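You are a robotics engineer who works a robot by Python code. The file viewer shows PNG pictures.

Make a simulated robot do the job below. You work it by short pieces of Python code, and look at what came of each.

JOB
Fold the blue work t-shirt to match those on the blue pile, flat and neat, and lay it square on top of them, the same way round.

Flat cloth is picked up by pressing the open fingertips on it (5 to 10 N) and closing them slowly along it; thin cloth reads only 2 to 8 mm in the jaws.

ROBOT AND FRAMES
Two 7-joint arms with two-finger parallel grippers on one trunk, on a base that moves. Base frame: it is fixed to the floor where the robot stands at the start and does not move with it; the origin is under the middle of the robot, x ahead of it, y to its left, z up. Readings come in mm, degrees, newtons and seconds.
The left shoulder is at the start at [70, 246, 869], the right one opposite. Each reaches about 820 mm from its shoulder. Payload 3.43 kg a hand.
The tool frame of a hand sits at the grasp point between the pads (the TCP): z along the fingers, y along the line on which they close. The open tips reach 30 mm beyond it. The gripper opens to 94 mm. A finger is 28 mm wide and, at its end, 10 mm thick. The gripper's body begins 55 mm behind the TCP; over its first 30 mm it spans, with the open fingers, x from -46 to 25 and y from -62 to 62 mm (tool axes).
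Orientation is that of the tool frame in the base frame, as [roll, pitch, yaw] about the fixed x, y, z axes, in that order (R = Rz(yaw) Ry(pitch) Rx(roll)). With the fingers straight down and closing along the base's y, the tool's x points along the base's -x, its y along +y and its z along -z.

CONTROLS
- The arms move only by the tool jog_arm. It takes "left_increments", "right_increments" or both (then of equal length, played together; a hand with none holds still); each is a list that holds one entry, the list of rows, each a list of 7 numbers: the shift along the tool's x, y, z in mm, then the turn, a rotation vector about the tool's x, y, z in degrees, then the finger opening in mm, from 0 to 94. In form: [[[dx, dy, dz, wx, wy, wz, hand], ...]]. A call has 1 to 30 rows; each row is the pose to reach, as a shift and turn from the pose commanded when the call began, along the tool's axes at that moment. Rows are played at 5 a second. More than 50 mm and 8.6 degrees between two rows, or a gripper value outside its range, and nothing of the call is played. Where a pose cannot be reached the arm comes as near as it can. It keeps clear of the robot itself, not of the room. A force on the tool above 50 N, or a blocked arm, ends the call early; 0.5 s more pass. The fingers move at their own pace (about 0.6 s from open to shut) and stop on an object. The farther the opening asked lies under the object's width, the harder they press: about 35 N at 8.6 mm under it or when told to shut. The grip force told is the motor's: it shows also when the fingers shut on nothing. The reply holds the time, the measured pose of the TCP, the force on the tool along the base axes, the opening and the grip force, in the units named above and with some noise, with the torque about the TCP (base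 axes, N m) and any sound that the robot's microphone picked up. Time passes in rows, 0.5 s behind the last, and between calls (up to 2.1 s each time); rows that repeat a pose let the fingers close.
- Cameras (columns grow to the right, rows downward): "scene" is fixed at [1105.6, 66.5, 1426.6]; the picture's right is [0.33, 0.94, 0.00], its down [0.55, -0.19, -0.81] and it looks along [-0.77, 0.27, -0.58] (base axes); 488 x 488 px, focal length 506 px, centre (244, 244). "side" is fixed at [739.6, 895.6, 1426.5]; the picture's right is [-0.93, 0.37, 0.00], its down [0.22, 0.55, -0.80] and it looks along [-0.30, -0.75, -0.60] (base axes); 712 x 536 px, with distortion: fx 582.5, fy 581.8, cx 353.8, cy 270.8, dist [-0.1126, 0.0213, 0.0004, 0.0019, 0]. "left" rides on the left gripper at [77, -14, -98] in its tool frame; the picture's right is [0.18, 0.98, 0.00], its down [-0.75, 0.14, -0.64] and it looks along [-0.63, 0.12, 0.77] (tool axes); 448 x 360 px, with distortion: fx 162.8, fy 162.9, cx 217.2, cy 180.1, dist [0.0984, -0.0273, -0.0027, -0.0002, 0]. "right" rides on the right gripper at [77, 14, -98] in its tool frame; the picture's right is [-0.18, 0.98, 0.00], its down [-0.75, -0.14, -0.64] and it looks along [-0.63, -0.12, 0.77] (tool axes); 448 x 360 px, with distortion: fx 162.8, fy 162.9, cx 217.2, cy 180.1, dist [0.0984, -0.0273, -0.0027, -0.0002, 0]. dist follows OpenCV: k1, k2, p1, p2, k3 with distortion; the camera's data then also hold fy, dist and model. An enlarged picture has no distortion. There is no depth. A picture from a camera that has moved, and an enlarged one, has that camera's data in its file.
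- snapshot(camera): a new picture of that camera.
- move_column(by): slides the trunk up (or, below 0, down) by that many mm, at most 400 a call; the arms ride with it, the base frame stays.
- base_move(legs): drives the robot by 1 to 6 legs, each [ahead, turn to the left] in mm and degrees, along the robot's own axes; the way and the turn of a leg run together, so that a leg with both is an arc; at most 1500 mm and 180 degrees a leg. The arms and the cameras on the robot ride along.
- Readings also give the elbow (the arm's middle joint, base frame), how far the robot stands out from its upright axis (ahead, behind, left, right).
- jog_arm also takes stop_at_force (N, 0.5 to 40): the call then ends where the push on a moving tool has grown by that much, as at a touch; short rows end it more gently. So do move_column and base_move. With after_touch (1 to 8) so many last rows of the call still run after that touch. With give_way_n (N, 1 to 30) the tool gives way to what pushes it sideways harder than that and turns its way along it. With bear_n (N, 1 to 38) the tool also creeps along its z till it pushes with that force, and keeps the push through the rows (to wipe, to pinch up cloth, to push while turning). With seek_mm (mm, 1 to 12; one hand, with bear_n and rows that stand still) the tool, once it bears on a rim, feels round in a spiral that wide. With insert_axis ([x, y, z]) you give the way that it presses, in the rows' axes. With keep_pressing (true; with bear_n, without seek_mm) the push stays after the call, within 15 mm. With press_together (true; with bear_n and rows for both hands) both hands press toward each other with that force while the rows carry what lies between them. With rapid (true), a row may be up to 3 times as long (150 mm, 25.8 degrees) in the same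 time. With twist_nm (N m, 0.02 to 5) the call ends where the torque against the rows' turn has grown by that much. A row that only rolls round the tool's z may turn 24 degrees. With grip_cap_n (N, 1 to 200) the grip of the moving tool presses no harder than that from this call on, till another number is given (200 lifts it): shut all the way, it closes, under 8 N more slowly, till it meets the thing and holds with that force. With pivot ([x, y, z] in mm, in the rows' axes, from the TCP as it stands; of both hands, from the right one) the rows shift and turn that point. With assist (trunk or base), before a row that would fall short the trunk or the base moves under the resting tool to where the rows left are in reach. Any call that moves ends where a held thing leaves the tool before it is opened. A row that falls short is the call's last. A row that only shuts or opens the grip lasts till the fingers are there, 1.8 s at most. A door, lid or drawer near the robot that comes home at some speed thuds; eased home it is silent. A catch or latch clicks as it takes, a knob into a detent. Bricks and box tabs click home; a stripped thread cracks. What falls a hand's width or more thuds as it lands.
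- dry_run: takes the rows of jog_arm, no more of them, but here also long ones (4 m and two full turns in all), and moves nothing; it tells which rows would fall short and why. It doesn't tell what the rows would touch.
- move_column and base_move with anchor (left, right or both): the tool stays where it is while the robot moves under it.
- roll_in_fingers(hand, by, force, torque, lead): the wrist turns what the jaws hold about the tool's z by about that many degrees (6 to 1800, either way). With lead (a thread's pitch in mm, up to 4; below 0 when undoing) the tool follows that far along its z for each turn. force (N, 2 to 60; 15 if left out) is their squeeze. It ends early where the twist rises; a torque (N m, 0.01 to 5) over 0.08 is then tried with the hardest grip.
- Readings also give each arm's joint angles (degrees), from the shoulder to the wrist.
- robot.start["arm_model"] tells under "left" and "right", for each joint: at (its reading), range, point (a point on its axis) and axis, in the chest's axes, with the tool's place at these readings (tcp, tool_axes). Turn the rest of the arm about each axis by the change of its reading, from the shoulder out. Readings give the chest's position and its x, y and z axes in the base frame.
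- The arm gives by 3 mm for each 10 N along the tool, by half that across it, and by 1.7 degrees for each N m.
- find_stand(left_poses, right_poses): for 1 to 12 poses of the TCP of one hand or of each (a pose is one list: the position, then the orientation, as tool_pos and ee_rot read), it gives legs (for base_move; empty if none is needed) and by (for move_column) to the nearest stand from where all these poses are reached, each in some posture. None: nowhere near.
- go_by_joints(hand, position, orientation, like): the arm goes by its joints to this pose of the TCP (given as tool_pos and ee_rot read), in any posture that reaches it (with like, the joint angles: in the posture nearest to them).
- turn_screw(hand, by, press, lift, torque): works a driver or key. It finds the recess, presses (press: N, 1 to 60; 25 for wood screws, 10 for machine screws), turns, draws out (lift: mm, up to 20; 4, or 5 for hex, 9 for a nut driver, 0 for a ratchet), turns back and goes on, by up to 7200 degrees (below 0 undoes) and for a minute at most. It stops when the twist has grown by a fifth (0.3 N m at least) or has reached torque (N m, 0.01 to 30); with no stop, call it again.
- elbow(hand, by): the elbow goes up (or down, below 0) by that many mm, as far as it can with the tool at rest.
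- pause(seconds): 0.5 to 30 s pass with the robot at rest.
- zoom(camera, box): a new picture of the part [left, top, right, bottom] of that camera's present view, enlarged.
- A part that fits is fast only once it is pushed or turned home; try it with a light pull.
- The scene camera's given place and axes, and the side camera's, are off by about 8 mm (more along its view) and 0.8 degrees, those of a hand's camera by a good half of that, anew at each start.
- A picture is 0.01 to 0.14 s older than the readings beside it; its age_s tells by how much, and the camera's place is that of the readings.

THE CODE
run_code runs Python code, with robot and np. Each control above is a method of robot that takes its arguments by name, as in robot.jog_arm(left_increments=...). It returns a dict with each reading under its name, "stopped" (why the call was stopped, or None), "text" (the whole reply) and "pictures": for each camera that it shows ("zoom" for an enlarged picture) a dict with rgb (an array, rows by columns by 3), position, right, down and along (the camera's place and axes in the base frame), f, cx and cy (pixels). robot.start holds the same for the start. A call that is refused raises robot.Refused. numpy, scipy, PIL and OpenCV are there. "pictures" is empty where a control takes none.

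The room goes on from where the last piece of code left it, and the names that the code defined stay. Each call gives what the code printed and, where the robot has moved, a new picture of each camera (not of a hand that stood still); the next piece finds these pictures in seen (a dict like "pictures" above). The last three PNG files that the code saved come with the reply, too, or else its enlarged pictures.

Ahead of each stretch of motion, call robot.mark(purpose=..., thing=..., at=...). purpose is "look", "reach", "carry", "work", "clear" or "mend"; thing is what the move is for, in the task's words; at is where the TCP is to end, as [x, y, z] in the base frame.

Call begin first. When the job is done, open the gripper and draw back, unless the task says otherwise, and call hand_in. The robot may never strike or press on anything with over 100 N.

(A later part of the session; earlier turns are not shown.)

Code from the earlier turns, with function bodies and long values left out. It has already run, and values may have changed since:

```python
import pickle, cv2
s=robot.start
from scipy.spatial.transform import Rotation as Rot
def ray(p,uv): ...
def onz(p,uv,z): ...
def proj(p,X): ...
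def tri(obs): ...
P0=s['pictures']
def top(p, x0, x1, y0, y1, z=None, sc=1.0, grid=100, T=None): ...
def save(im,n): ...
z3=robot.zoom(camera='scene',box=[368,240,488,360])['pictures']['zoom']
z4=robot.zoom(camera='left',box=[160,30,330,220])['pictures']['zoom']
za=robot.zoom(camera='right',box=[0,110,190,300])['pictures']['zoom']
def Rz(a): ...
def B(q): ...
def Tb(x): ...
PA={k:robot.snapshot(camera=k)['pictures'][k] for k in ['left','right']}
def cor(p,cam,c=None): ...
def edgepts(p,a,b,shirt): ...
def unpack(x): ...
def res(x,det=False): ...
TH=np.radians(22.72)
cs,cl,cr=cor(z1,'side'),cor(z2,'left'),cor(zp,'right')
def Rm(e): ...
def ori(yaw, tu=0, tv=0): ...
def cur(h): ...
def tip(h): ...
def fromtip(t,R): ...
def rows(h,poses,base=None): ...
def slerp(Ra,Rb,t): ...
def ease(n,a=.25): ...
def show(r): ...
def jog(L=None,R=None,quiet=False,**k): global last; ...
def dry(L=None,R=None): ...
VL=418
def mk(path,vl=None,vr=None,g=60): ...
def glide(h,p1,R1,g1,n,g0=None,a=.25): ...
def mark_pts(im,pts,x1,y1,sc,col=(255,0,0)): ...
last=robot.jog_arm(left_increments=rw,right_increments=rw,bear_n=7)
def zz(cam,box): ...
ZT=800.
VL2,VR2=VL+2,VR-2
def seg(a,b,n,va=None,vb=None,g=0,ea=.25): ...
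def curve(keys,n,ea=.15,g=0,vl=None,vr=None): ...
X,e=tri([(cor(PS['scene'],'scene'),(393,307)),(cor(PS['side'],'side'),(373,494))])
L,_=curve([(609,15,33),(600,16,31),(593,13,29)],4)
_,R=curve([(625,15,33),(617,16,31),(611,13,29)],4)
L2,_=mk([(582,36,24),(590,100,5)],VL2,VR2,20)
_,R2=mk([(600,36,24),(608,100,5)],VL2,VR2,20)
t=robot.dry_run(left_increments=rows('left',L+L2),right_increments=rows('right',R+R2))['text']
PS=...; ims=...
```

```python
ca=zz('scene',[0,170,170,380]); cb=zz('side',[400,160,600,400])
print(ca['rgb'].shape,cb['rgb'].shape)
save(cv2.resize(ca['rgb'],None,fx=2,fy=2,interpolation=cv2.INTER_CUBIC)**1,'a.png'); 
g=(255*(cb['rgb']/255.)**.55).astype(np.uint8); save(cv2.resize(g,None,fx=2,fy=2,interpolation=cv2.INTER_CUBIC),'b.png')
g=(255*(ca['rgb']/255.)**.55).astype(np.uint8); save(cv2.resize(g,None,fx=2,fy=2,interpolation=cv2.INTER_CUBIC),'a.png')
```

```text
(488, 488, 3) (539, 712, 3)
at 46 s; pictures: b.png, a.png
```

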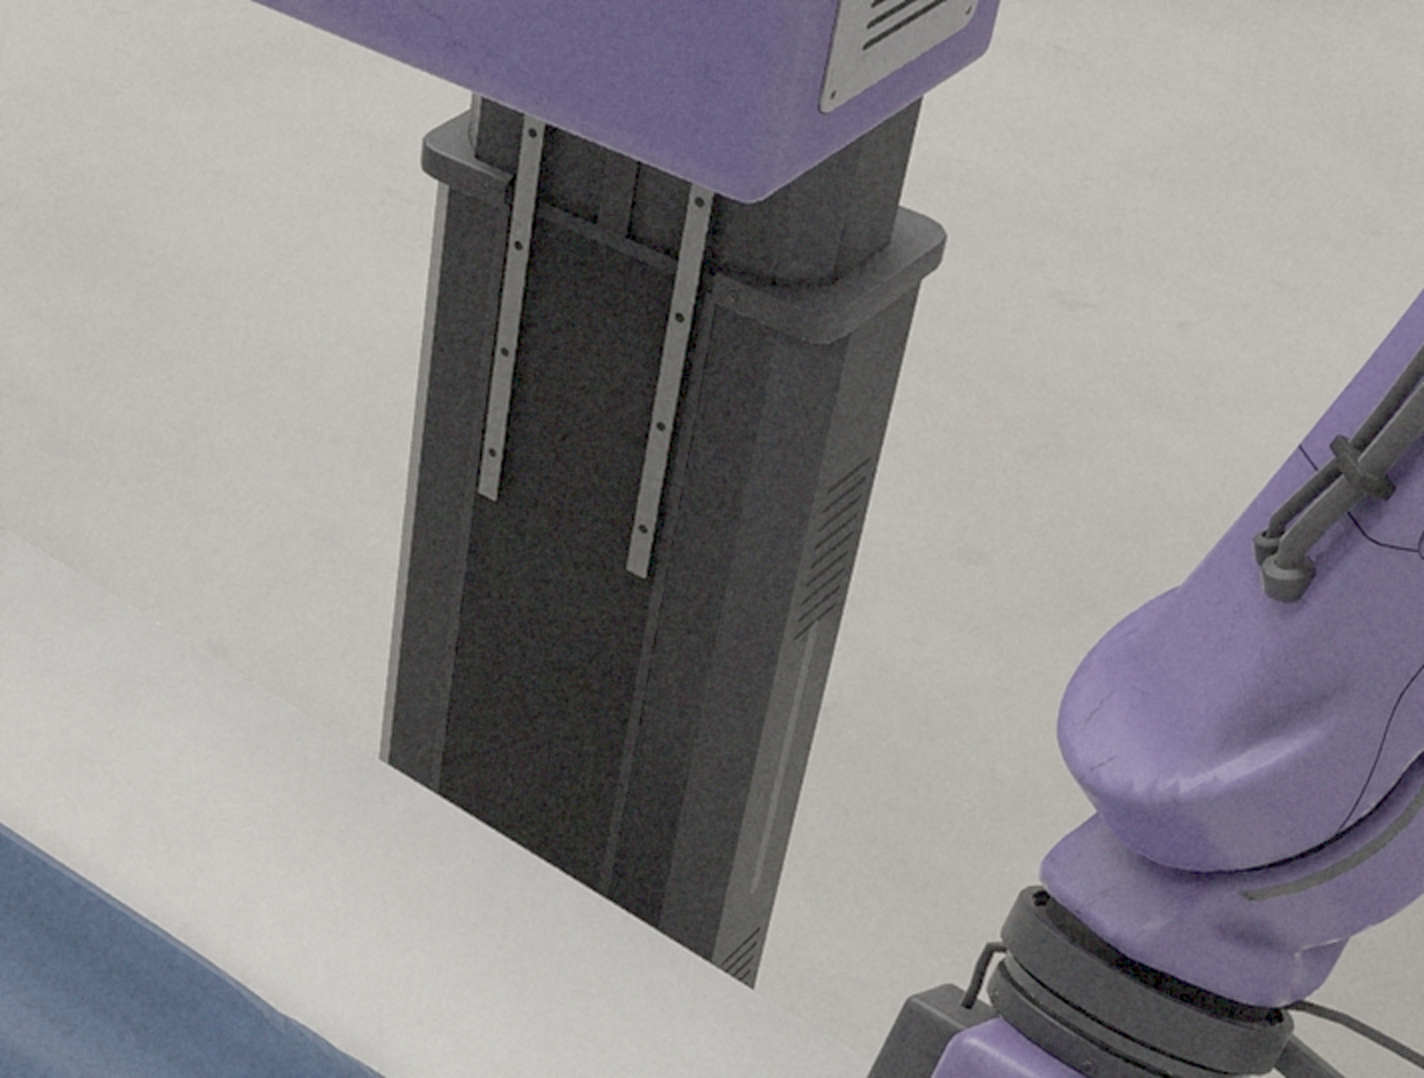

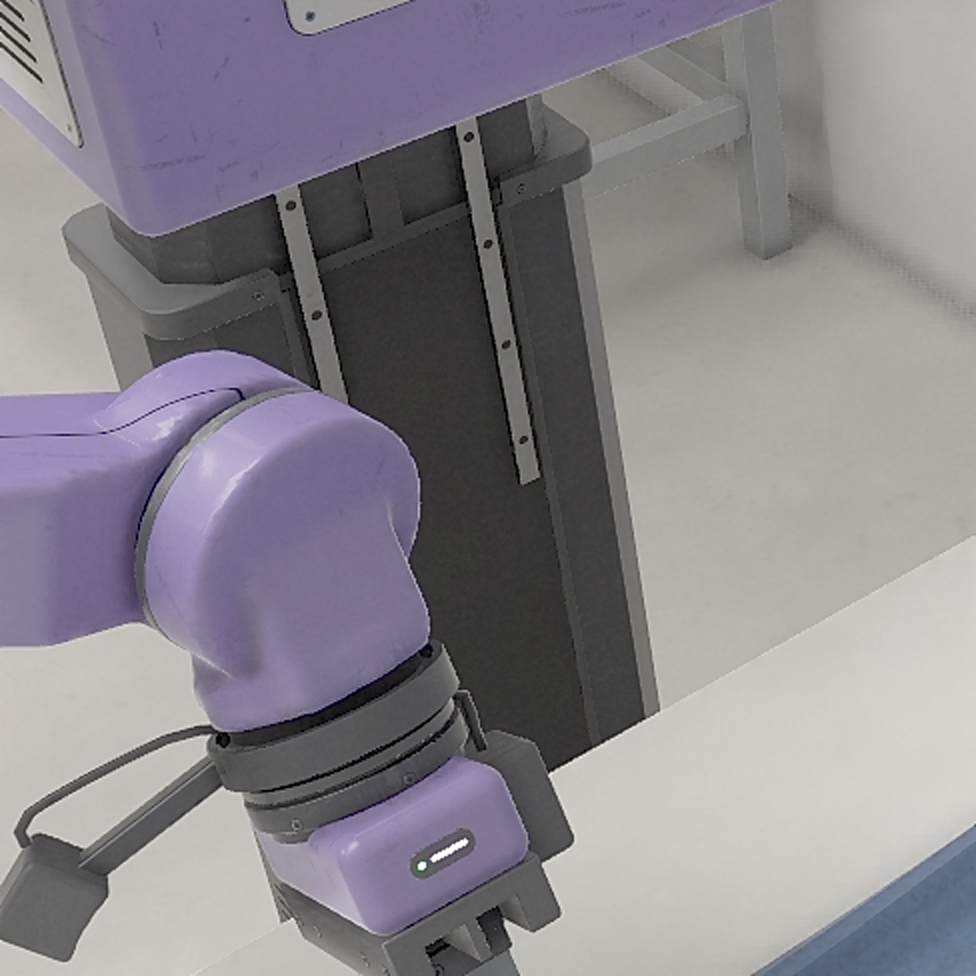

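```python
A_,B_=cor(ca,'scene'),cor(cb,'side')
for k,(a,b) in dict(rail=((530,481),(637,573)),screw=((521,188),(734,297)),screwR=((258,296),(488,187)),corner=((586,150),(828,322))).items():
    X,e=tri([(A_,np.array(a)/2),(B_,np.array(b)/2)]); print(k,Tb(X)-[190,2,0],e)
AM=s['arm_model']
def fk(h,q):
    m=AM[h]; R=np.eye(3); t=np.zeros(3); pts=[]
    for i in range(7):
        a=np.array(m['axis'][i]);a=a/np.linalg.norm(a); p=np.array(m['point'][i]); pts.append(R@p+t)
        Ri=Rot.from_rotvec(a*np.radians(q[i]-m['at'][i])).as_matrix()
        t=R@(p-Ri@p)+t; R=R@Ri
    return R@np.array(m['tcp'])+t, R@np.array(m['tool_axes']).T, np.array(pts)
for h in ['left','right']:
    p,R,_=fk(h,last[h+'_joint angles']); print(Tb(np.array(last['chest position'])+np.array(last['chest axes']).T@p),cur(h)[0])
def wrist_d(stand,zc,h,tp,R):
    u,v,ps=stand; c=np.array([u,v,zc])+Rz(np.radians(ps))@np.array([70,246 if h=='left' else -246,0])
    return np.linalg.norm(np.array(tp)-220*R[:,2]-c)
PA_=np.radians(7.5); ax=np.array([np.sin(PA_),-np.cos(PA_),0]); ac=np.array([np.cos(PA_),np.sin(PA_),0]); N0=np.array([849,-565,830.])
def oriP(tilt,lean):  # tilt: tips lean back toward the collar; lean: tips lean away from the robot
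    return Rz(PA_)@ori(0,lean,tilt)
def key(sv,h,tilt,lean,side): return N0+ax*sv+ac*side+[0,0,h],oriP(tilt,lean)
keys=[(-15,390,20,0),(35,300,20,0),(200,165,20,5),(345,15,20,12),(360,55,15,12)]
out=[]
for u in range(240,400,10):
  for v in range(-800,-560,10):
    if np.hypot(u-496,v+935)<315: continue
    for ps in range(-60,-10,5):
      for zc in (1150,1200):
        d=max(wrist_d((u,v,ps),zc,h,*key(*k,sd)) for k in keys for h,sd in(('left',98),('right',-98)))
        out.append((round(d),u,v,ps,zc))
for um in (300,320,340,360,380): print(sorted(o for o in out if o[1]<=um)[:3])
print(Tb(onz(cor(za,'right'),[(585/2,137/2)],0)))
```

```text
rail [-61.3  46.8 654.1] [array([0.4, 0.7]), array([ 0.4, -0.8])]
screw [-62.5  70.9 823.1] [array([0.8, 1.8]), array([ 0.9, -2. ])]
screwR [-63.2 -66.  822.8] [array([0.4, 0.9]), array([ 0.4, -0.8])]
corner [-70.7 112.8 824.7] [array([0.6, 1.4]), array([ 0.8, -1.6])]
[578.  420.7 838.6] [578.6 420.8 838.8]
[ 596.2 -209.1  839.3] [ 596.6 -209.6  839.2]
[(660, 300, -660, -40, 1200), (663, 300, -650, -40, 1200), (663, 300, -630, -45, 1200)]
[(643, 320, -660, -40, 1200), (645, 320, -630, -45, 1200), (647, 320, -670, -40, 1200)]
[(630, 340, -660, -40, 1200), (630, 340, -630, -45, 1200), (631, 340, -640, -45, 1200)]
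[(614, 360, -640, -45, 1200), (617, 360, -610, -50, 1200), (618, 360, -650, -45, 1200)]
[(599, 380, -640, -45, 1200), (601, 380, -610, -50, 1200), (602, 380, -620, -50, 1200)]
[[ 497.2 -927.1    0. ]]
at 46 s; pictures: none, as the robot has not moved
```

```python
robot.mark(purpose='clear',thing='blue work t-shirt, near fold',at=B([590,VL,ZT+120]).tolist())
kl=[(593,13,29),(593,13,29),(593,13,29),(589,19,28),(582,33,25),(580,55,18),(586,80,10),(594,95,4)]
gs=[12,20,20,20,22,26,34,42]
L,_=mk(kl,VL2,VR2); _,R=mk([(u+18,h,t) for u,h,t in kl],VL2,VR2)
L=[(p,Rr,g) for (p,Rr,_),g in zip(L,gs)]; R=[(p,Rr,g) for (p,Rr,_),g in zip(R,gs)]
t=robot.dry_run(left_increments=rows('left',L),right_increments=rows('right',R))['text']; print(t)
if t.startswith('every'):
    jog(L,R)
    PS={k:robot.snapshot(camera=k)['pictures'][k] for k in ['left','right','scene','side']}
    ims=[top(cor(PS[k],k),540,940,-300,520,z=ZT+10,sc=1.6,grid=50,T=B) for k in ['scene','side']]
    save(np.vstack(ims),'top.png')
```

```text
every row is in reach
left tip [593.7 419.8 895.6] F [-0.3 -0.3 -0.8] gap 41.8 grip 0.0 q [153.3, 11.8, -24.9, 120.3, 15.0, -31.5, -115.7] elbow [ 408.  321. 1387.]
right tip [ 610.7 -210.1  895.3] F [ 0.1  0.4 -0.4] gap 41.8 grip 0.2 q [98.7, 64.0, 74.6, 126.4, -66.3, -95.7, 2.0] elbow [ 416. -490. 1164.]
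t 48.5 stopped None chest [ 190.    2. 1148.] 0.5800000000000018
left joints allow a turn about the tool's z of: [110.0, -300.0]
right joints allow a turn about the tool's z of: [170.0, -180.0]
at 48 s; pictures: scene, right, left, side, top.png
```

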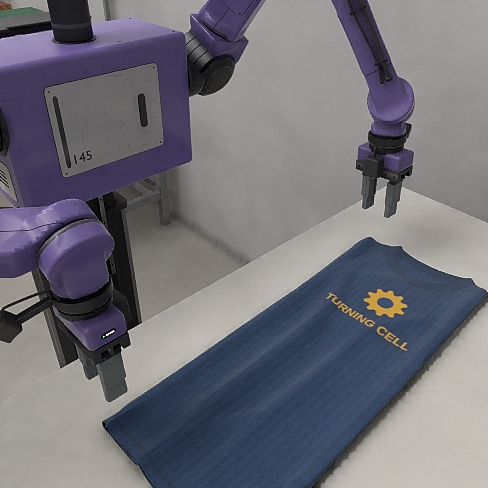

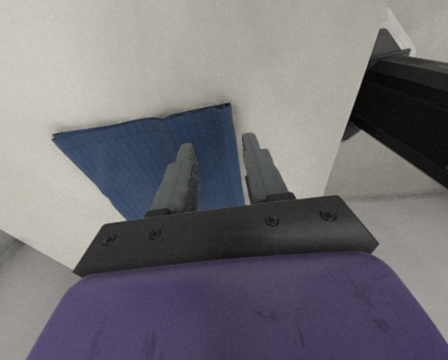

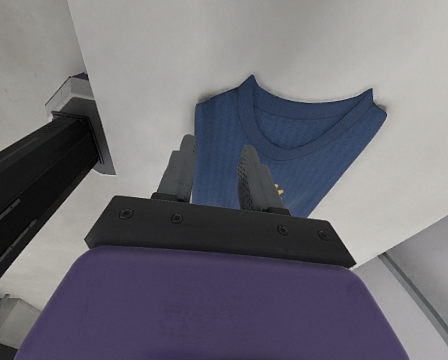

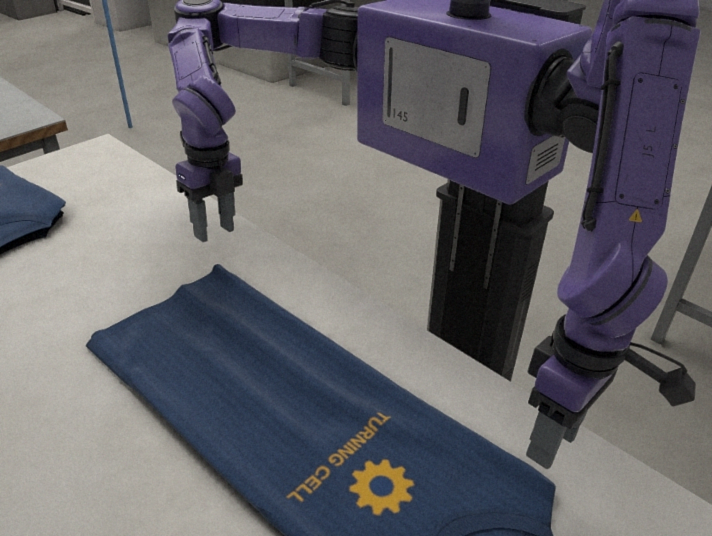

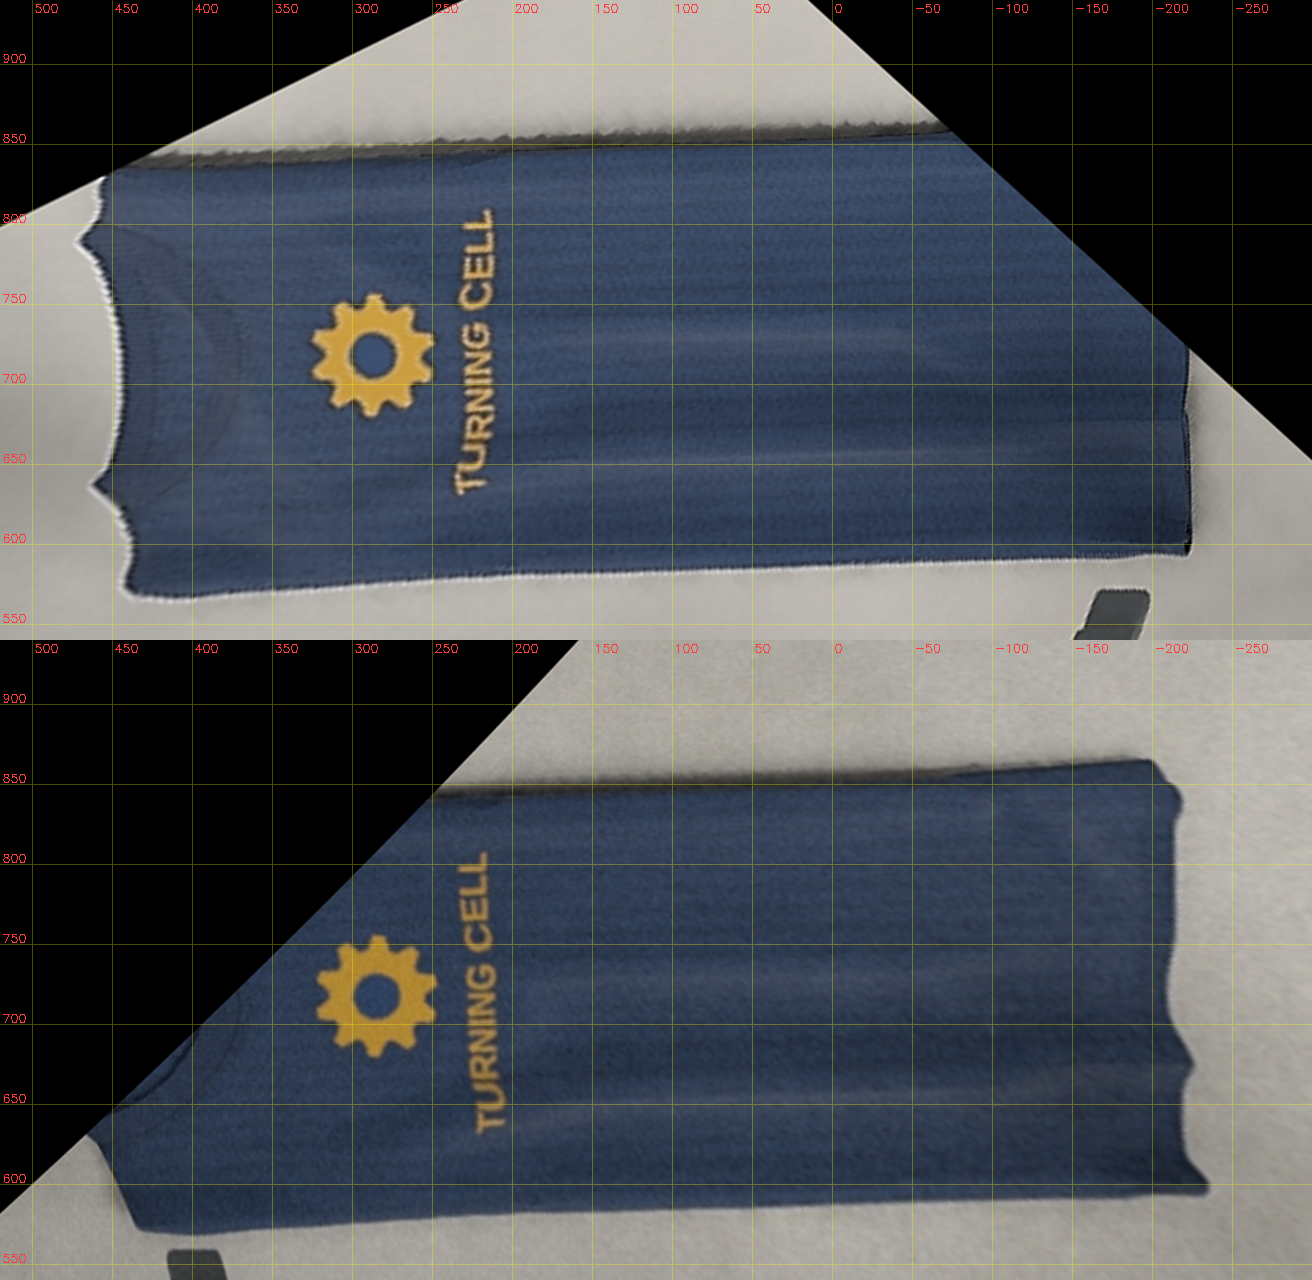

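```python
a=zz('right',[45,80,245,200]); b=zz('left',[185,60,395,200])
save(cv2.resize(np.hstack([a['rgb'],b['rgb']]),None,fx=2,fy=2,interpolation=cv2.INTER_CUBIC),'z.png')
def stand_now():
    c=Tb(last['chest position']); return (c[0],c[1],last['robot x, y, heading'][2]-np.degrees(TH),c[2])
def virt(st,p,R):
    u0,v0,p0,z0=stand_now(); M=Rz(np.radians(p0-st[2]))
    return M@(np.array(p)-[st[0],st[1],st[3]])+[u0,v0,z0], M@R
def vp(st,k,g=0,half=98):
    o=[]
    for sd in (half,-half):
        t,R=key(*k,sd); o.append((*virt(st,fromtip(t,R),R),g))
    return o
SA=2.3
def pick(h,du=0,tilt=0,g=66):
    R=ori(SA,0,tilt); return [(fromtip((714+du+sd*np.cos(np.radians(SA)),110+sd*np.sin(np.radians(SA))*1,ZT+h),R),R,g) for sd in (98,-98)]
def dry2(seq):
    L=[a for a,b in seq]; R=[b for a,b in seq]
    return robot.dry_run(left_increments=rows('left',L),right_increments=rows('right',R))['text']
pre=[pick(60),pick(3),pick(200,-20),pick(400,-70)]
print(dry2(pre))
for st in [(390,-630,-5,1149),(390,-630,-20,1149),(390,-630,-45,1149),(390,-570,-40,1149),(400,-600,-35,1200)]:
    for tl in (15,35):
        print(st,tl,dry2(pre+[vp(st,k) for k in [(-15,390,tl,0),(35,300,tl,0),(200,165,15,5),(345,15,15,12),(360,55,10,12)]])[:330])
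```

```text
every row is in reach
(390, -630, -5, 1149) 15 left hand would fall short: row 7, 8, 9 (row 7: joint 2 at its end (1 is at the shoulder); short by 32.0 mm and 1.0 degrees; no clear posture reaches the last pose from here; with assist the robot looks for a place from which the rows are in reach)
(390, -630, -5, 1149) 35 left hand would fall short: row 7, 8, 9 (row 7: the arm would meet the robot's body; short by 110.0 mm and 12.0 degrees; no clear posture reaches the last pose from here; with assist the robot looks for a place from which the rows are in reach)
(390, -630, -20, 1149) 15 left hand would fall short: row 8, 9 (row 8: joint 2 at its end (1 is at the shoulder); short by 93.0 mm and 3.0 degrees; no clear posture reaches the last pose from here; it does with the base 200.0 mm ahead and 0.0 to the left; with assist the robot looks for a place from which the rows are in reach)
(390, -630, -20, 1149) 35 left hand would fall short: row 8, 9 (row 8: joint 2 at its end (1 is at the shoulder); short by 93.0 mm and 3.0 degrees; no clear posture reaches the last pose from here; it does with the base 200.0 mm ahead and 0.0 to the left; with assist the robot looks for a place from which the rows are in reach)
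(390, -630, -45, 1149) 15 left hand would fall short: row 5, 6 (row 5: joint 1, 6 at its end (1 is at the shoulder); short by 95.0 mm and 12.0 degrees; another posture of the arm reaches the last pose; with assist the robot looks for a place from which the rows are in reach)
right hand would fall short: row 5, 6 (row 5: the arm would meet the robot's bod
(390, -630, -45, 1149) 35 left hand would fall short: row 5, 6 (row 5: joint 1, 6 at its end (1 is at the shoulder); short by 90.0 mm and 14.0 degrees; another posture of the arm reaches the last pose; with assist the robot looks for a place from which the rows are in reach)
right hand would fall short: row 5, 6 (row 5: the arm would meet the robot's bod
(390, -570, -40, 1149) 15 left hand would fall short: row 8, 9 (row 8: the arm is stretched; short by 23.0 mm and 1.0 degrees; no clear posture reaches the last pose from here; it does with the base 100.0 mm ahead and 0.0 to the left; it does with the tool turned by [-10.0, -28.0, -6.0] degrees about the base axes; with assist the robot looks for a place
(390, -570, -40, 1149) 35 left hand would fall short: row 8, 9 (row 8: the arm is stretched; short by 23.0 mm and 1.0 degrees; no clear posture reaches the last pose from here; it does with the base 100.0 mm ahead and 0.0 to the left; it does with the tool turned by [-10.0, -28.0, -6.0] degrees about the base axes; with assist the robot looks for a place
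(400, -600, -35, 1200) 15 left hand would fall short: row 8, 9 (row 8: the arm is stretched; short by 25.0 mm and 1.0 degrees; the last pose is in reach with the trunk moved by -50.0 mm; with assist the robot looks for a place from which the rows are in reach)
(400, -600, -35, 1200) 35 left hand would fall short: row 8, 9 (row 8: the arm is stretched; short by 23.0 mm and 1.0 degrees; the last pose is in reach with the trunk moved by -50.0 mm; with assist the robot looks for a place from which the rows are in reach)
at 48 s; pictures: scene, side, z.png
```

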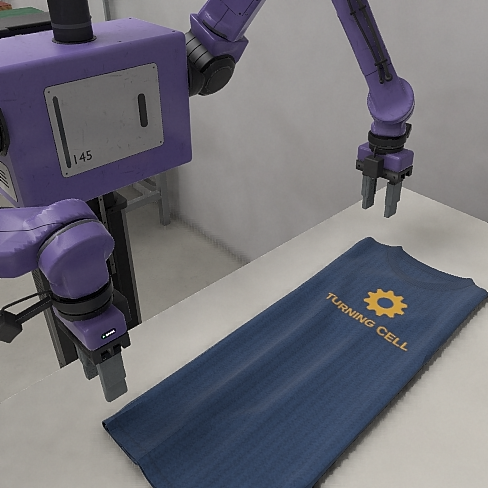

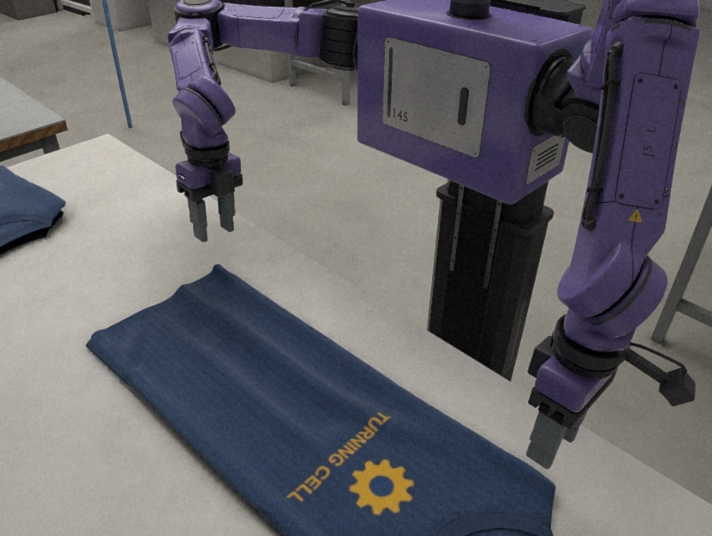

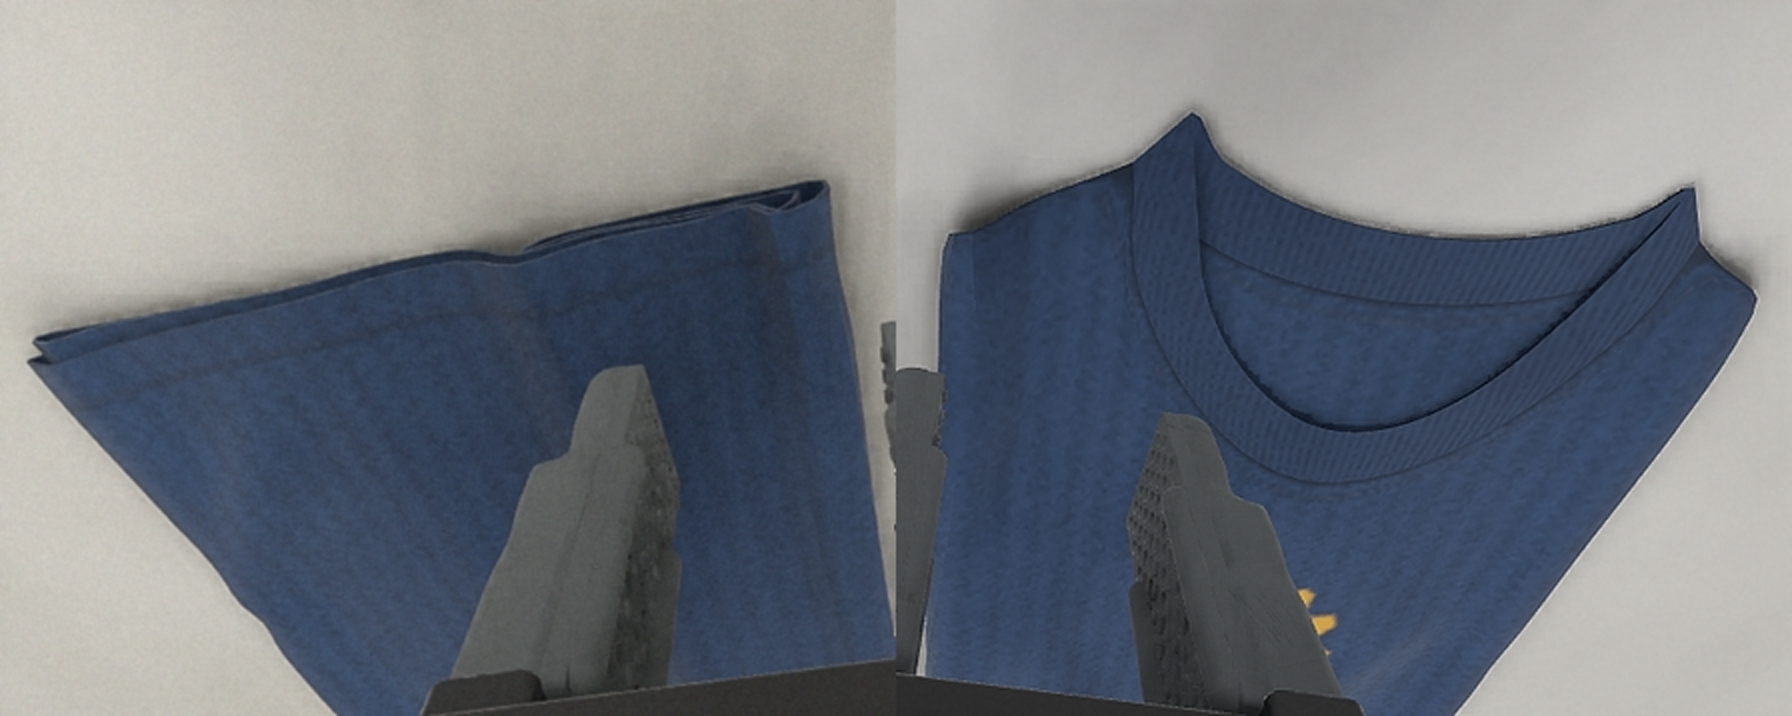

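```python
import re
def short(t): return ' | '.join(re.sub(r'\(1 is at the shoulder\)','',l.split(' degrees')[0]).replace('would fall short','') for l in t.split('\n'))
for st in [(400,-610,-38,1149),(400,-600,-42,1149),(395,-615,-35,1149),(380,-620,-40,1149),(380,-610,-44,1149),(400,-610,-38,1200)]:
    for tl,ln in ((20,15),(30,20)):
        ks=[(-15,390,tl,0),(35,300,tl,0),(120,235,22,4),(200,165,22,8),(280,85,22,12),(348,15,22,ln),(360,50,15,ln),(355,110,0,ln)]
        print(st,tl,ln,short(dry2(pre+[vp(st,k) for k in ks])))
```

```text
(400, -610, -38, 1149) 20 15 left hand : row 5, 10 (row 5: joint 1, 6 at its end ; short by 4.0 mm and 0.0 | right hand : row 5 (row 5: the arm would meet the robot's body; short by 24.0 mm and 7.0
(400, -610, -38, 1149) 30 20 every row is in reach
(400, -600, -42, 1149) 20 15 left hand : row 5 (row 5: joint 1, 6 at its end ; short by 36.0 mm and 5.0 | right hand : row 5, 6 (row 5: the arm would meet the robot's body; short by 44.0 mm and 12.0
(400, -600, -42, 1149) 30 20 left hand : row 5 (row 5: joint 1, 6 at its end ; short by 32.0 mm and 5.0
(395, -615, -35, 1149) 20 15 left hand : row 10, 11 (row 10: the arm is stretched; short by 30.0 mm and 1.0 | right hand : row 5 (row 5: the arm would meet the robot's body; short by 10.0 mm and 3.0
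(395, -615, -35, 1149) 30 20 left hand : row 10, 11 (row 10: the arm is stretched; short by 20.0 mm and 2.0
(380, -620, -40, 1149) 20 15 left hand : row 5, 10 (row 5: joint 1, 6 at its end ; short by 23.0 mm and 3.0 | right hand : row 5, 6 (row 5: the arm would meet the robot's body; short by 68.0 mm and 17.0
(380, -620, -40, 1149) 30 20 left hand : row 5 (row 5: joint 1, 6 at its end ; short by 12.0 mm and 2.0 | right hand : row 5 (row 5: the arm would meet the robot's body; short by 31.0 mm and 9.0
(380, -610, -44, 1149) 20 15 left hand : row 5, 6 (row 5: joint 1, 6 at its end ; short by 59.0 mm and 8.0 | right hand : row 5, 6 (row 5: the arm would meet the robot's body; short by 86.0 mm and 21.0
(380, -610, -44, 1149) 30 20 left hand : row 5, 6 (row 5: joint 1, 6 at its end ; short by 54.0 mm and 9.0 | right hand : row 5, 6 (row 5: the arm would meet the robot's body; short by 52.0 mm and 14.0
(400, -610, -38, 1200) 20 15 left hand : row 10, 11 (row 10: the arm is stretched; short by 25.0 mm and 1.0
(400, -610, -38, 1200) 30 20 left hand : row 10 (row 10: the arm is stretched; short by 19.0 mm and 2.0
at 48 s; pictures: scene, side
```

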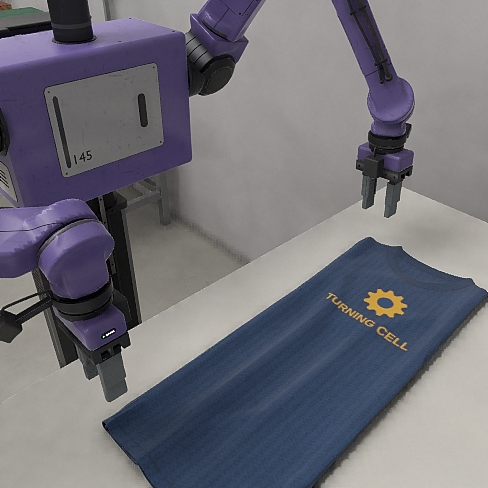

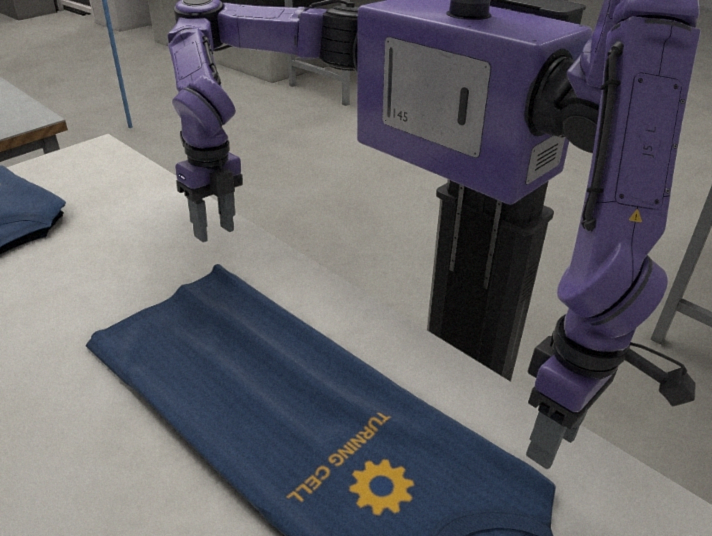

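```python
cb_=cor(b,'left'); ca_=cor(a,'right')
sz=cor(zz('scene',[330,215,488,373]),'scene')
print('neck pts (left cam, z=806)',Tb(onz(cb_,[((1193-896)/2,112/2),((1694-896)/2,187/2)],806)))
print('shoulder corners',Tb(onz(cb_,[((950-896)/2,233/2),((1756-896)/2,295/2)],810)))
print('hem corners',Tb(onz(ca_,[(35/2,337/2),(826/2,182/2),(430/2,255/2)],806)))
def gear(p,z):
    im=p['rgb'].astype(int); m=((im[...,0]-im[...,2])>45)&(im[...,0]>100)&(im[...,1]>70)
    n,lab,st,cen=cv2.connectedComponentsWithStats(m.astype(np.uint8)); i=1+np.argmax(st[1:,4])
    yy,xx=np.nonzero(lab==i); return Tb(onz(p,np.c_[xx,yy],z)).mean(0)
for z in (808,812,816): print('gear',z,gear(cor(PS['scene'],'scene'),z),gear(cor(PS['side'],'side'),z))
print('flat gear',gear(cor(P0['scene'],'scene'),803),gear(cor(z4,'left'),803),'flat neck',Tb(onz(cor(z3,'scene'),[(700/2,255/2)],803)))
for z in (822,828,834,840):
    q=Tb(onz(cr,np.array([(893,311),(1124,563),(678,221),(1133,689),(135,426),(628,818),(370,608)])/3,z))
    g=gear(cr,z); nm=(q[0]+q[1])/2
    print(z,'gear',g,'neck mid',nm,'neck-gear',np.linalg.norm(g-nm).round(1),'gear-fold',((q[6]-g)@ax).round(1),'neck w',np.linalg.norm(q[0]-q[1]).round(1),'sh w',np.linalg.norm(q[2]-q[3]).round(1),'fold w',np.linalg.norm(q[4]-q[5]).round(1))
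    print('   other cams gear',gear(cor(PA['left'],'left'),z) if False else '')
```

```text
neck pts (left cam, z=806) [[631.9 474.7 806. ]
 [782.4 482.9 806. ]]
shoulder corners [[573.5 436.  810. ]
 [823.7 459.7 810. ]]
hem corners [[ 853.7 -221.3  806. ]
 [ 596.6 -226.2  806. ]
 [ 711.5 -225.3  806. ]]
gear 808 [717.3 288.4 808. ] [717.  284.3 808. ]
gear 812 [719.4 284.2 812. ] [719. 286. 812.]
gear 816 [721.6 279.9 816. ] [721.  287.7 816. ]
flat gear [829.6 279.8 803. ] [825.  279.8 803. ] flat neck [[753.5 474.2 803. ]]
822 gear [ 876.4 -765.6  822. ] neck mid [ 845.6 -566.6  822. ] neck-gear 201.3 gear-fold 163.8 neck w 146.5 sh w 278.5 fold w 268.1
   other cams gear 
828 gear [ 872.7 -758.4  828. ] neck mid [ 842.2 -561.2  828. ] neck-gear 199.5 gear-fold 162.3 neck w 145.2 sh w 276.0 fold w 265.7
   other cams gear 
834 gear [ 869.1 -751.2  834. ] neck mid [ 838.8 -555.8  834. ] neck-gear 197.7 gear-fold 160.9 neck w 143.8 sh w 273.5 fold w 263.3
   other cams gear 
840 gear [ 865.4 -743.9  840. ] neck mid [ 835.5 -550.3  840. ] neck-gear 195.9 gear-fold 159.4 neck w 142.5 sh w 271.0 fold w 260.9
   other cams gear
at 48 s; pictures: 119_zoom.png
```

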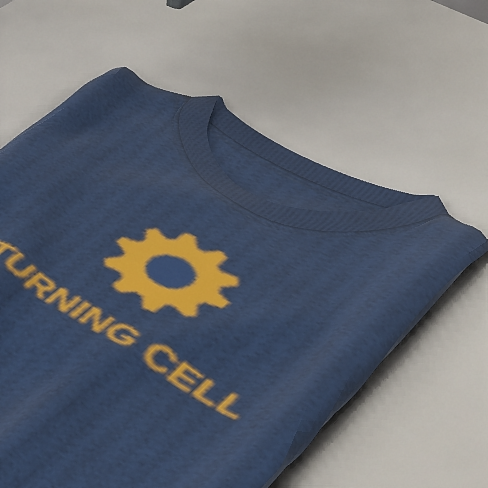

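```python
HALF=96
sa=np.radians(SA); acs=np.array([np.cos(sa),np.sin(sa),0]); CS=np.array([715.5,110,ZT])
RS=ori(SA)
robot.mark(purpose='reach',thing='blue work t-shirt, half-fold line at both edges',at=B(CS+acs*HALF+[0,0,36]).tolist())
def approach(h,tp,R1,g1,n):
    t0=tip(h); _,R0=cur(h); g0=last[h+'_finger_gap']; o=[]
    e=ease(n,.3)
    for t in e:
        txy=min(1,t/ .97); p=t0+(tp-t0)*txy; p[2]=t0[2]+(tp[2]-t0[2])*t**3
        R=slerp(R0,R1,txy); o.append((fromtip(p,R),R,g0+(g1-g0)*t))
    return o
L=approach('left',CS+acs*HALF+[0,0,26],RS,66,16); R=approach('right',CS-acs*HALF+[0,0,26],RS,66,16)
t=robot.dry_run(left_increments=rows('left',L),right_increments=rows('right',R))['text']; print(t)
if t.startswith('every'):
    jog(L,R)
    ims=[]
    for h in ('left','right'):
        p=cor(robot.snapshot(camera=h)['pictures'][h],h); im=top(p,540,900,-60,320,z=ZT+9,sc=2,grid=20,T=B)
        tt=tip(h); mark_pts(im,[(tt[0]+a,tt[1]+b) for b in(-43,-33,33,43) for a in(-14,14)],900,320,2); ims.append(im)
    save(np.hstack(ims),'pre.png')
```

```text
every row is in reach
left tip [810.9 112.8 826. ] F [-0.3  0.1 -0.1] gap 66.8 grip 0.1 q [110.6, -14.6, 2.8, 56.1, 20.5, -63.2, 31.3] elbow [ 530.  177. 1219.]
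right tip [619.5 105.6 825.3] F [ 0.1 -0.1 -0.1] gap 66.8 grip 0.1 q [95.4, -2.7, 67.5, 82.1, -57.9, -81.0, 103.3] elbow [ 549. -200. 1165.]
t 52.0 stopped None chest [ 190.    2. 1149.] 0.5800000000000018
left joints allow a turn about the tool's z of: [230.0, -90.0]
right joints allow a turn about the tool's z of: [90.0, -290.0]
at 52 s; pictures: scene, right, left, side, pre.png
```

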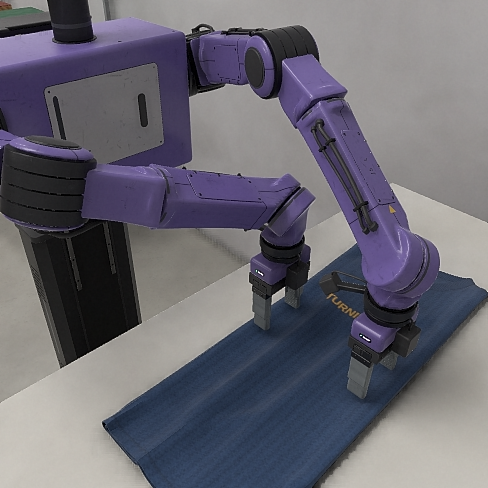

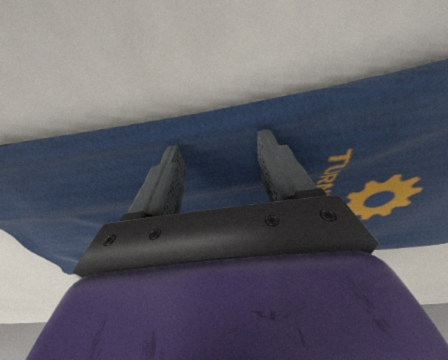

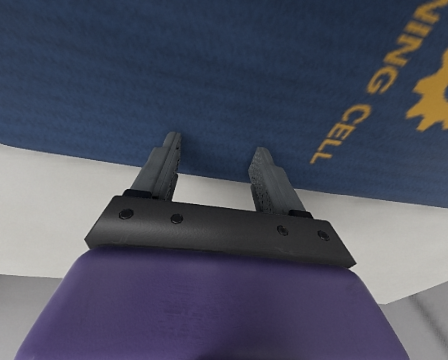

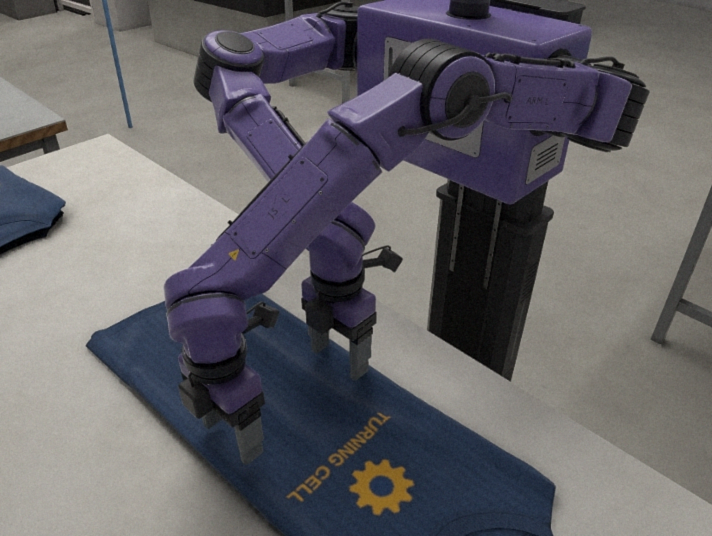

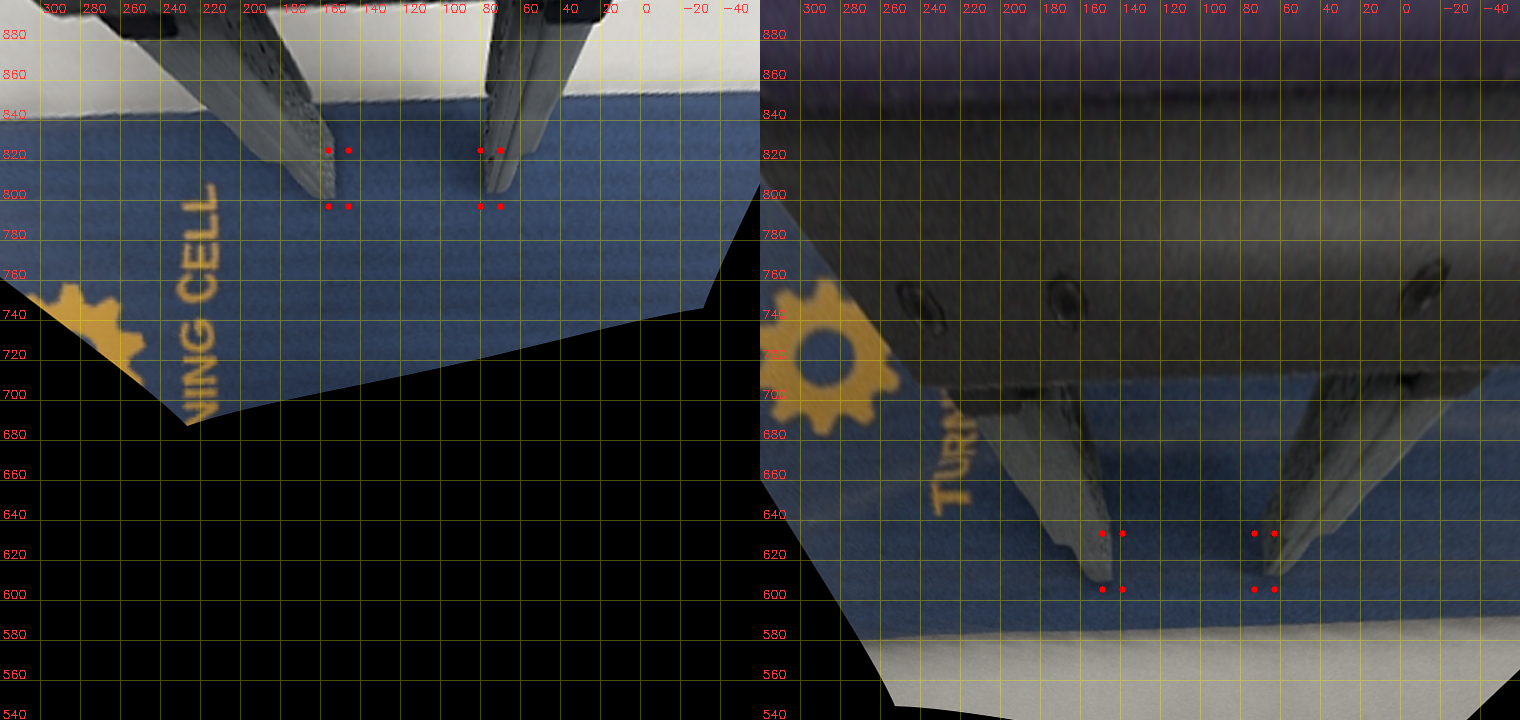

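```python
L=glide('left',CS+acs*HALF+[0,0,30+9],RS,66,3,g0=66); R=glide('right',CS-acs*HALF+[0,0,30+9],RS,66,3,g0=66)
jog(L,R)
gs=[66]*6+list(np.linspace(66,14,11)[1:])+[0,0]
rw=[[[0,0,0,0,0,0,float(g)] for g in gs]]
last=robot.jog_arm(left_increments=rw,right_increments=rw,bear_n=8); show(last)
a=zz('right',[170,95,265,170]); b=zz('left',[172,95,267,170])
save(cv2.resize(np.hstack([a['rgb'],b['rgb']]),None,fx=1.8,fy=1.8,interpolation=cv2.INTER_CUBIC),'z.png')
```

```text
left tip [811.5 113.9 808. ] F [-0.3 -0.3  0.7] gap 65.7 grip 0.1 q [107.9, -14.9, 2.0, 54.5, 19.9, -61.8, 31.3] elbow [ 534.  177. 1207.]
right tip [619.6 106.4 808.7] F [0.  0.3 0.3] gap 65.9 grip 0.1 q [93.9, -3.6, 66.0, 80.8, -59.4, -79.1, 102.4] elbow [ 549. -196. 1156.]
t 53.2 stopped None chest [ 190.    2. 1149.] 0.5800000000000018
left joints allow a turn about the tool's z of: [230.0, -90.0]
right joints allow a turn about the tool's z of: [90.0, -280.0]
left tip [810.7 113.8 805. ] F [-0.6 -0.1  7.7] gap 8.5 grip 13.8 q [107.1, -14.8, 2.0, 53.8, 19.7, -61.8, 31.4] elbow [ 535.  176. 1203.]
right tip [618.8 106.4 804.9] F [0.1 0.9 8.5] gap 8.5 grip 15.7 q [93.8, -3.9, 65.2, 80.5, -59.5, -78.0, 101.8] elbow [ 550. -194. 1156.]
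t 63.8 stopped None chest [ 188.    2. 1149.] 0.5800000000000018
left joints allow a turn about the tool's z of: [230.0, -100.0]
right joints allow a turn about the tool's z of: [90.0, -280.0]
at 64 s; pictures: scene, right, left, side, z.png
```

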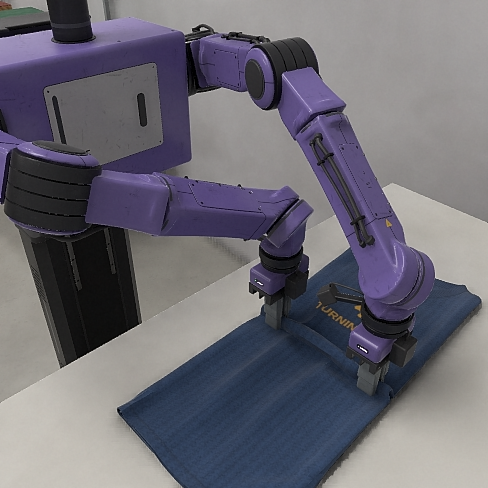

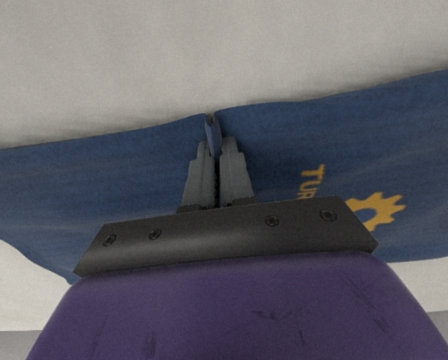

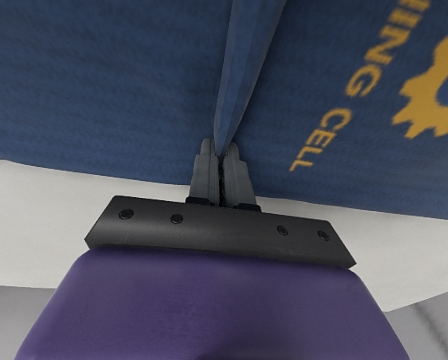

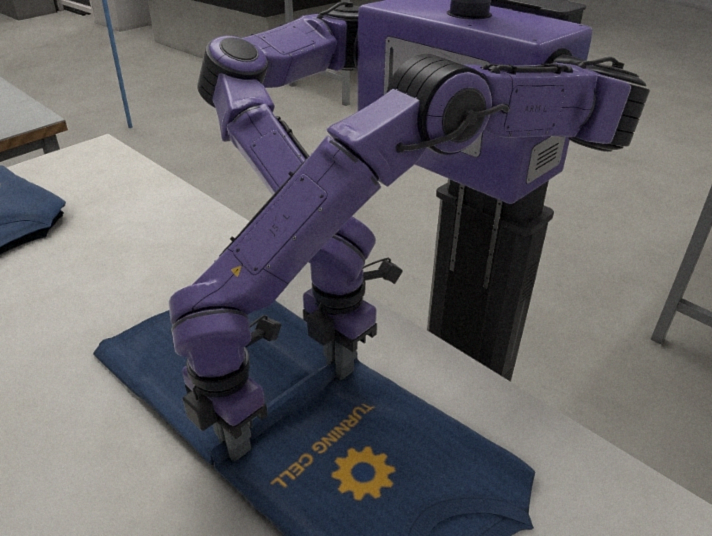

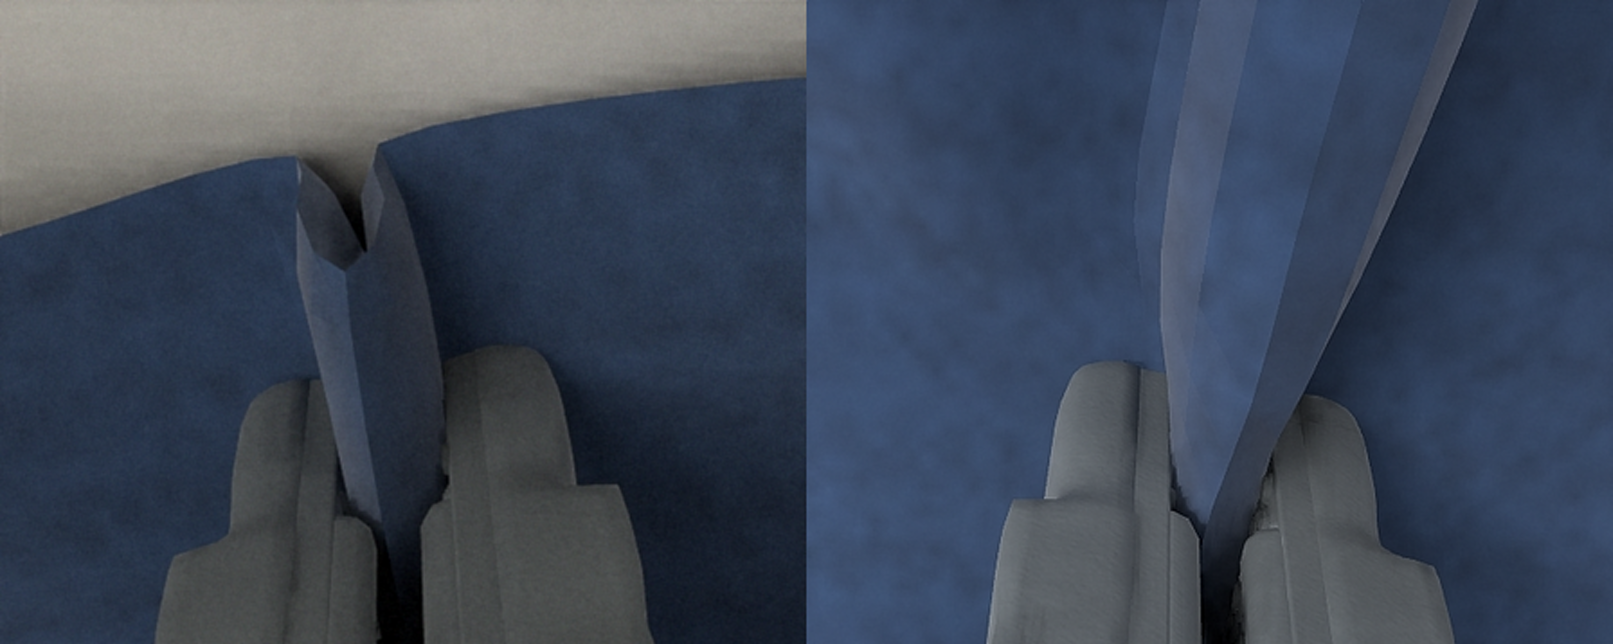

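```python
robot.mark(purpose='carry',thing='blue work t-shirt, hanging halved, to the blue pile',at=B([760,112,ZT+450]).tolist())
def liftpose(t):
    h=5+t*(420-5); du=-62*t**2.2; hf=HALF+min(1,t*5)*1.0
    return [(fromtip(CS+acs*(du+sd*hf)+[0,0,h],RS),RS,0) for sd in (1,-1)]
lift=[liftpose(t) for t in ease(20,.25)]
print(short(dry2(lift)))
for st in [(400,-610,-38,1149),(400,-615,-40,1149),(400,-620,-36,1149),(390,-610,-41,1149)]:
    ks=[(100,385,15,0),(-10,362,30,0),(35,300,28,0),(120,235,25,4),(200,160,22,9),(280,80,22,15),(340,15,22,20),(352,50,15,20),(345,110,0,20)]
    print(st,short(dry2(lift[1::2]+[vp(st,k,half=97) for k in ks])))
```

```text
every row is in reach
(400, -610, -38, 1149) every row is in reach
(400, -615, -40, 1149) left hand : row 12 (row 12: joint 1, 6 at its end ; short by 4.0 mm and 0.0
(400, -620, -36, 1149) every row is in reach
(390, -610, -41, 1149) every row is in reach
at 64 s; pictures: scene, side
```

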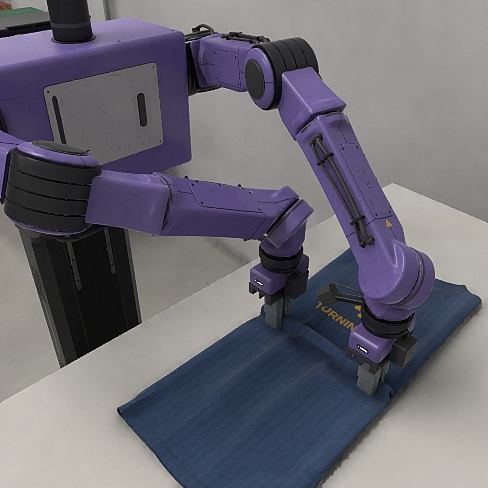

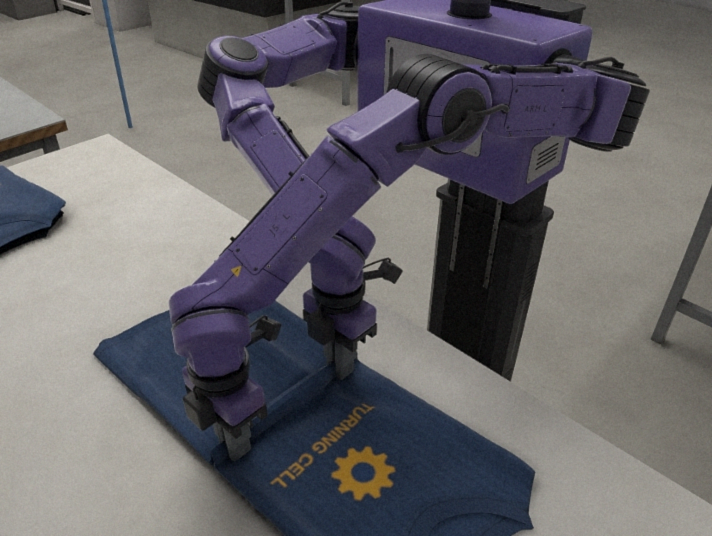

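```python
jog([a for a,b in lift],[b for a,b in lift])
```

```text
left tip [ 751.9  111.  1214.6] F [-0.4 -0.  -0.9] gap 8.3 grip 14.1 q [142.9, 2.1, 36.2, 51.8, 18.6, -120.2, 69.3] elbow [ 453.  244. 1366.]
right tip [ 559.1  104.5 1216.2] F [ 0.2 -0.2 -0.8] gap 8.5 grip 16.0 q [137.2, -1.2, 85.7, 71.9, 0.1, -124.1, 117.1] elbow [ 459. -205. 1360.]
t 68.7 stopped None chest [ 190.    2. 1149.] 0.5800000000000018
left joints allow a turn about the tool's z of: [290.0, -10.0]
right joints allow a turn about the tool's z of: [40.0, -240.0]
at 69 s; pictures: scene, right, left, side
```

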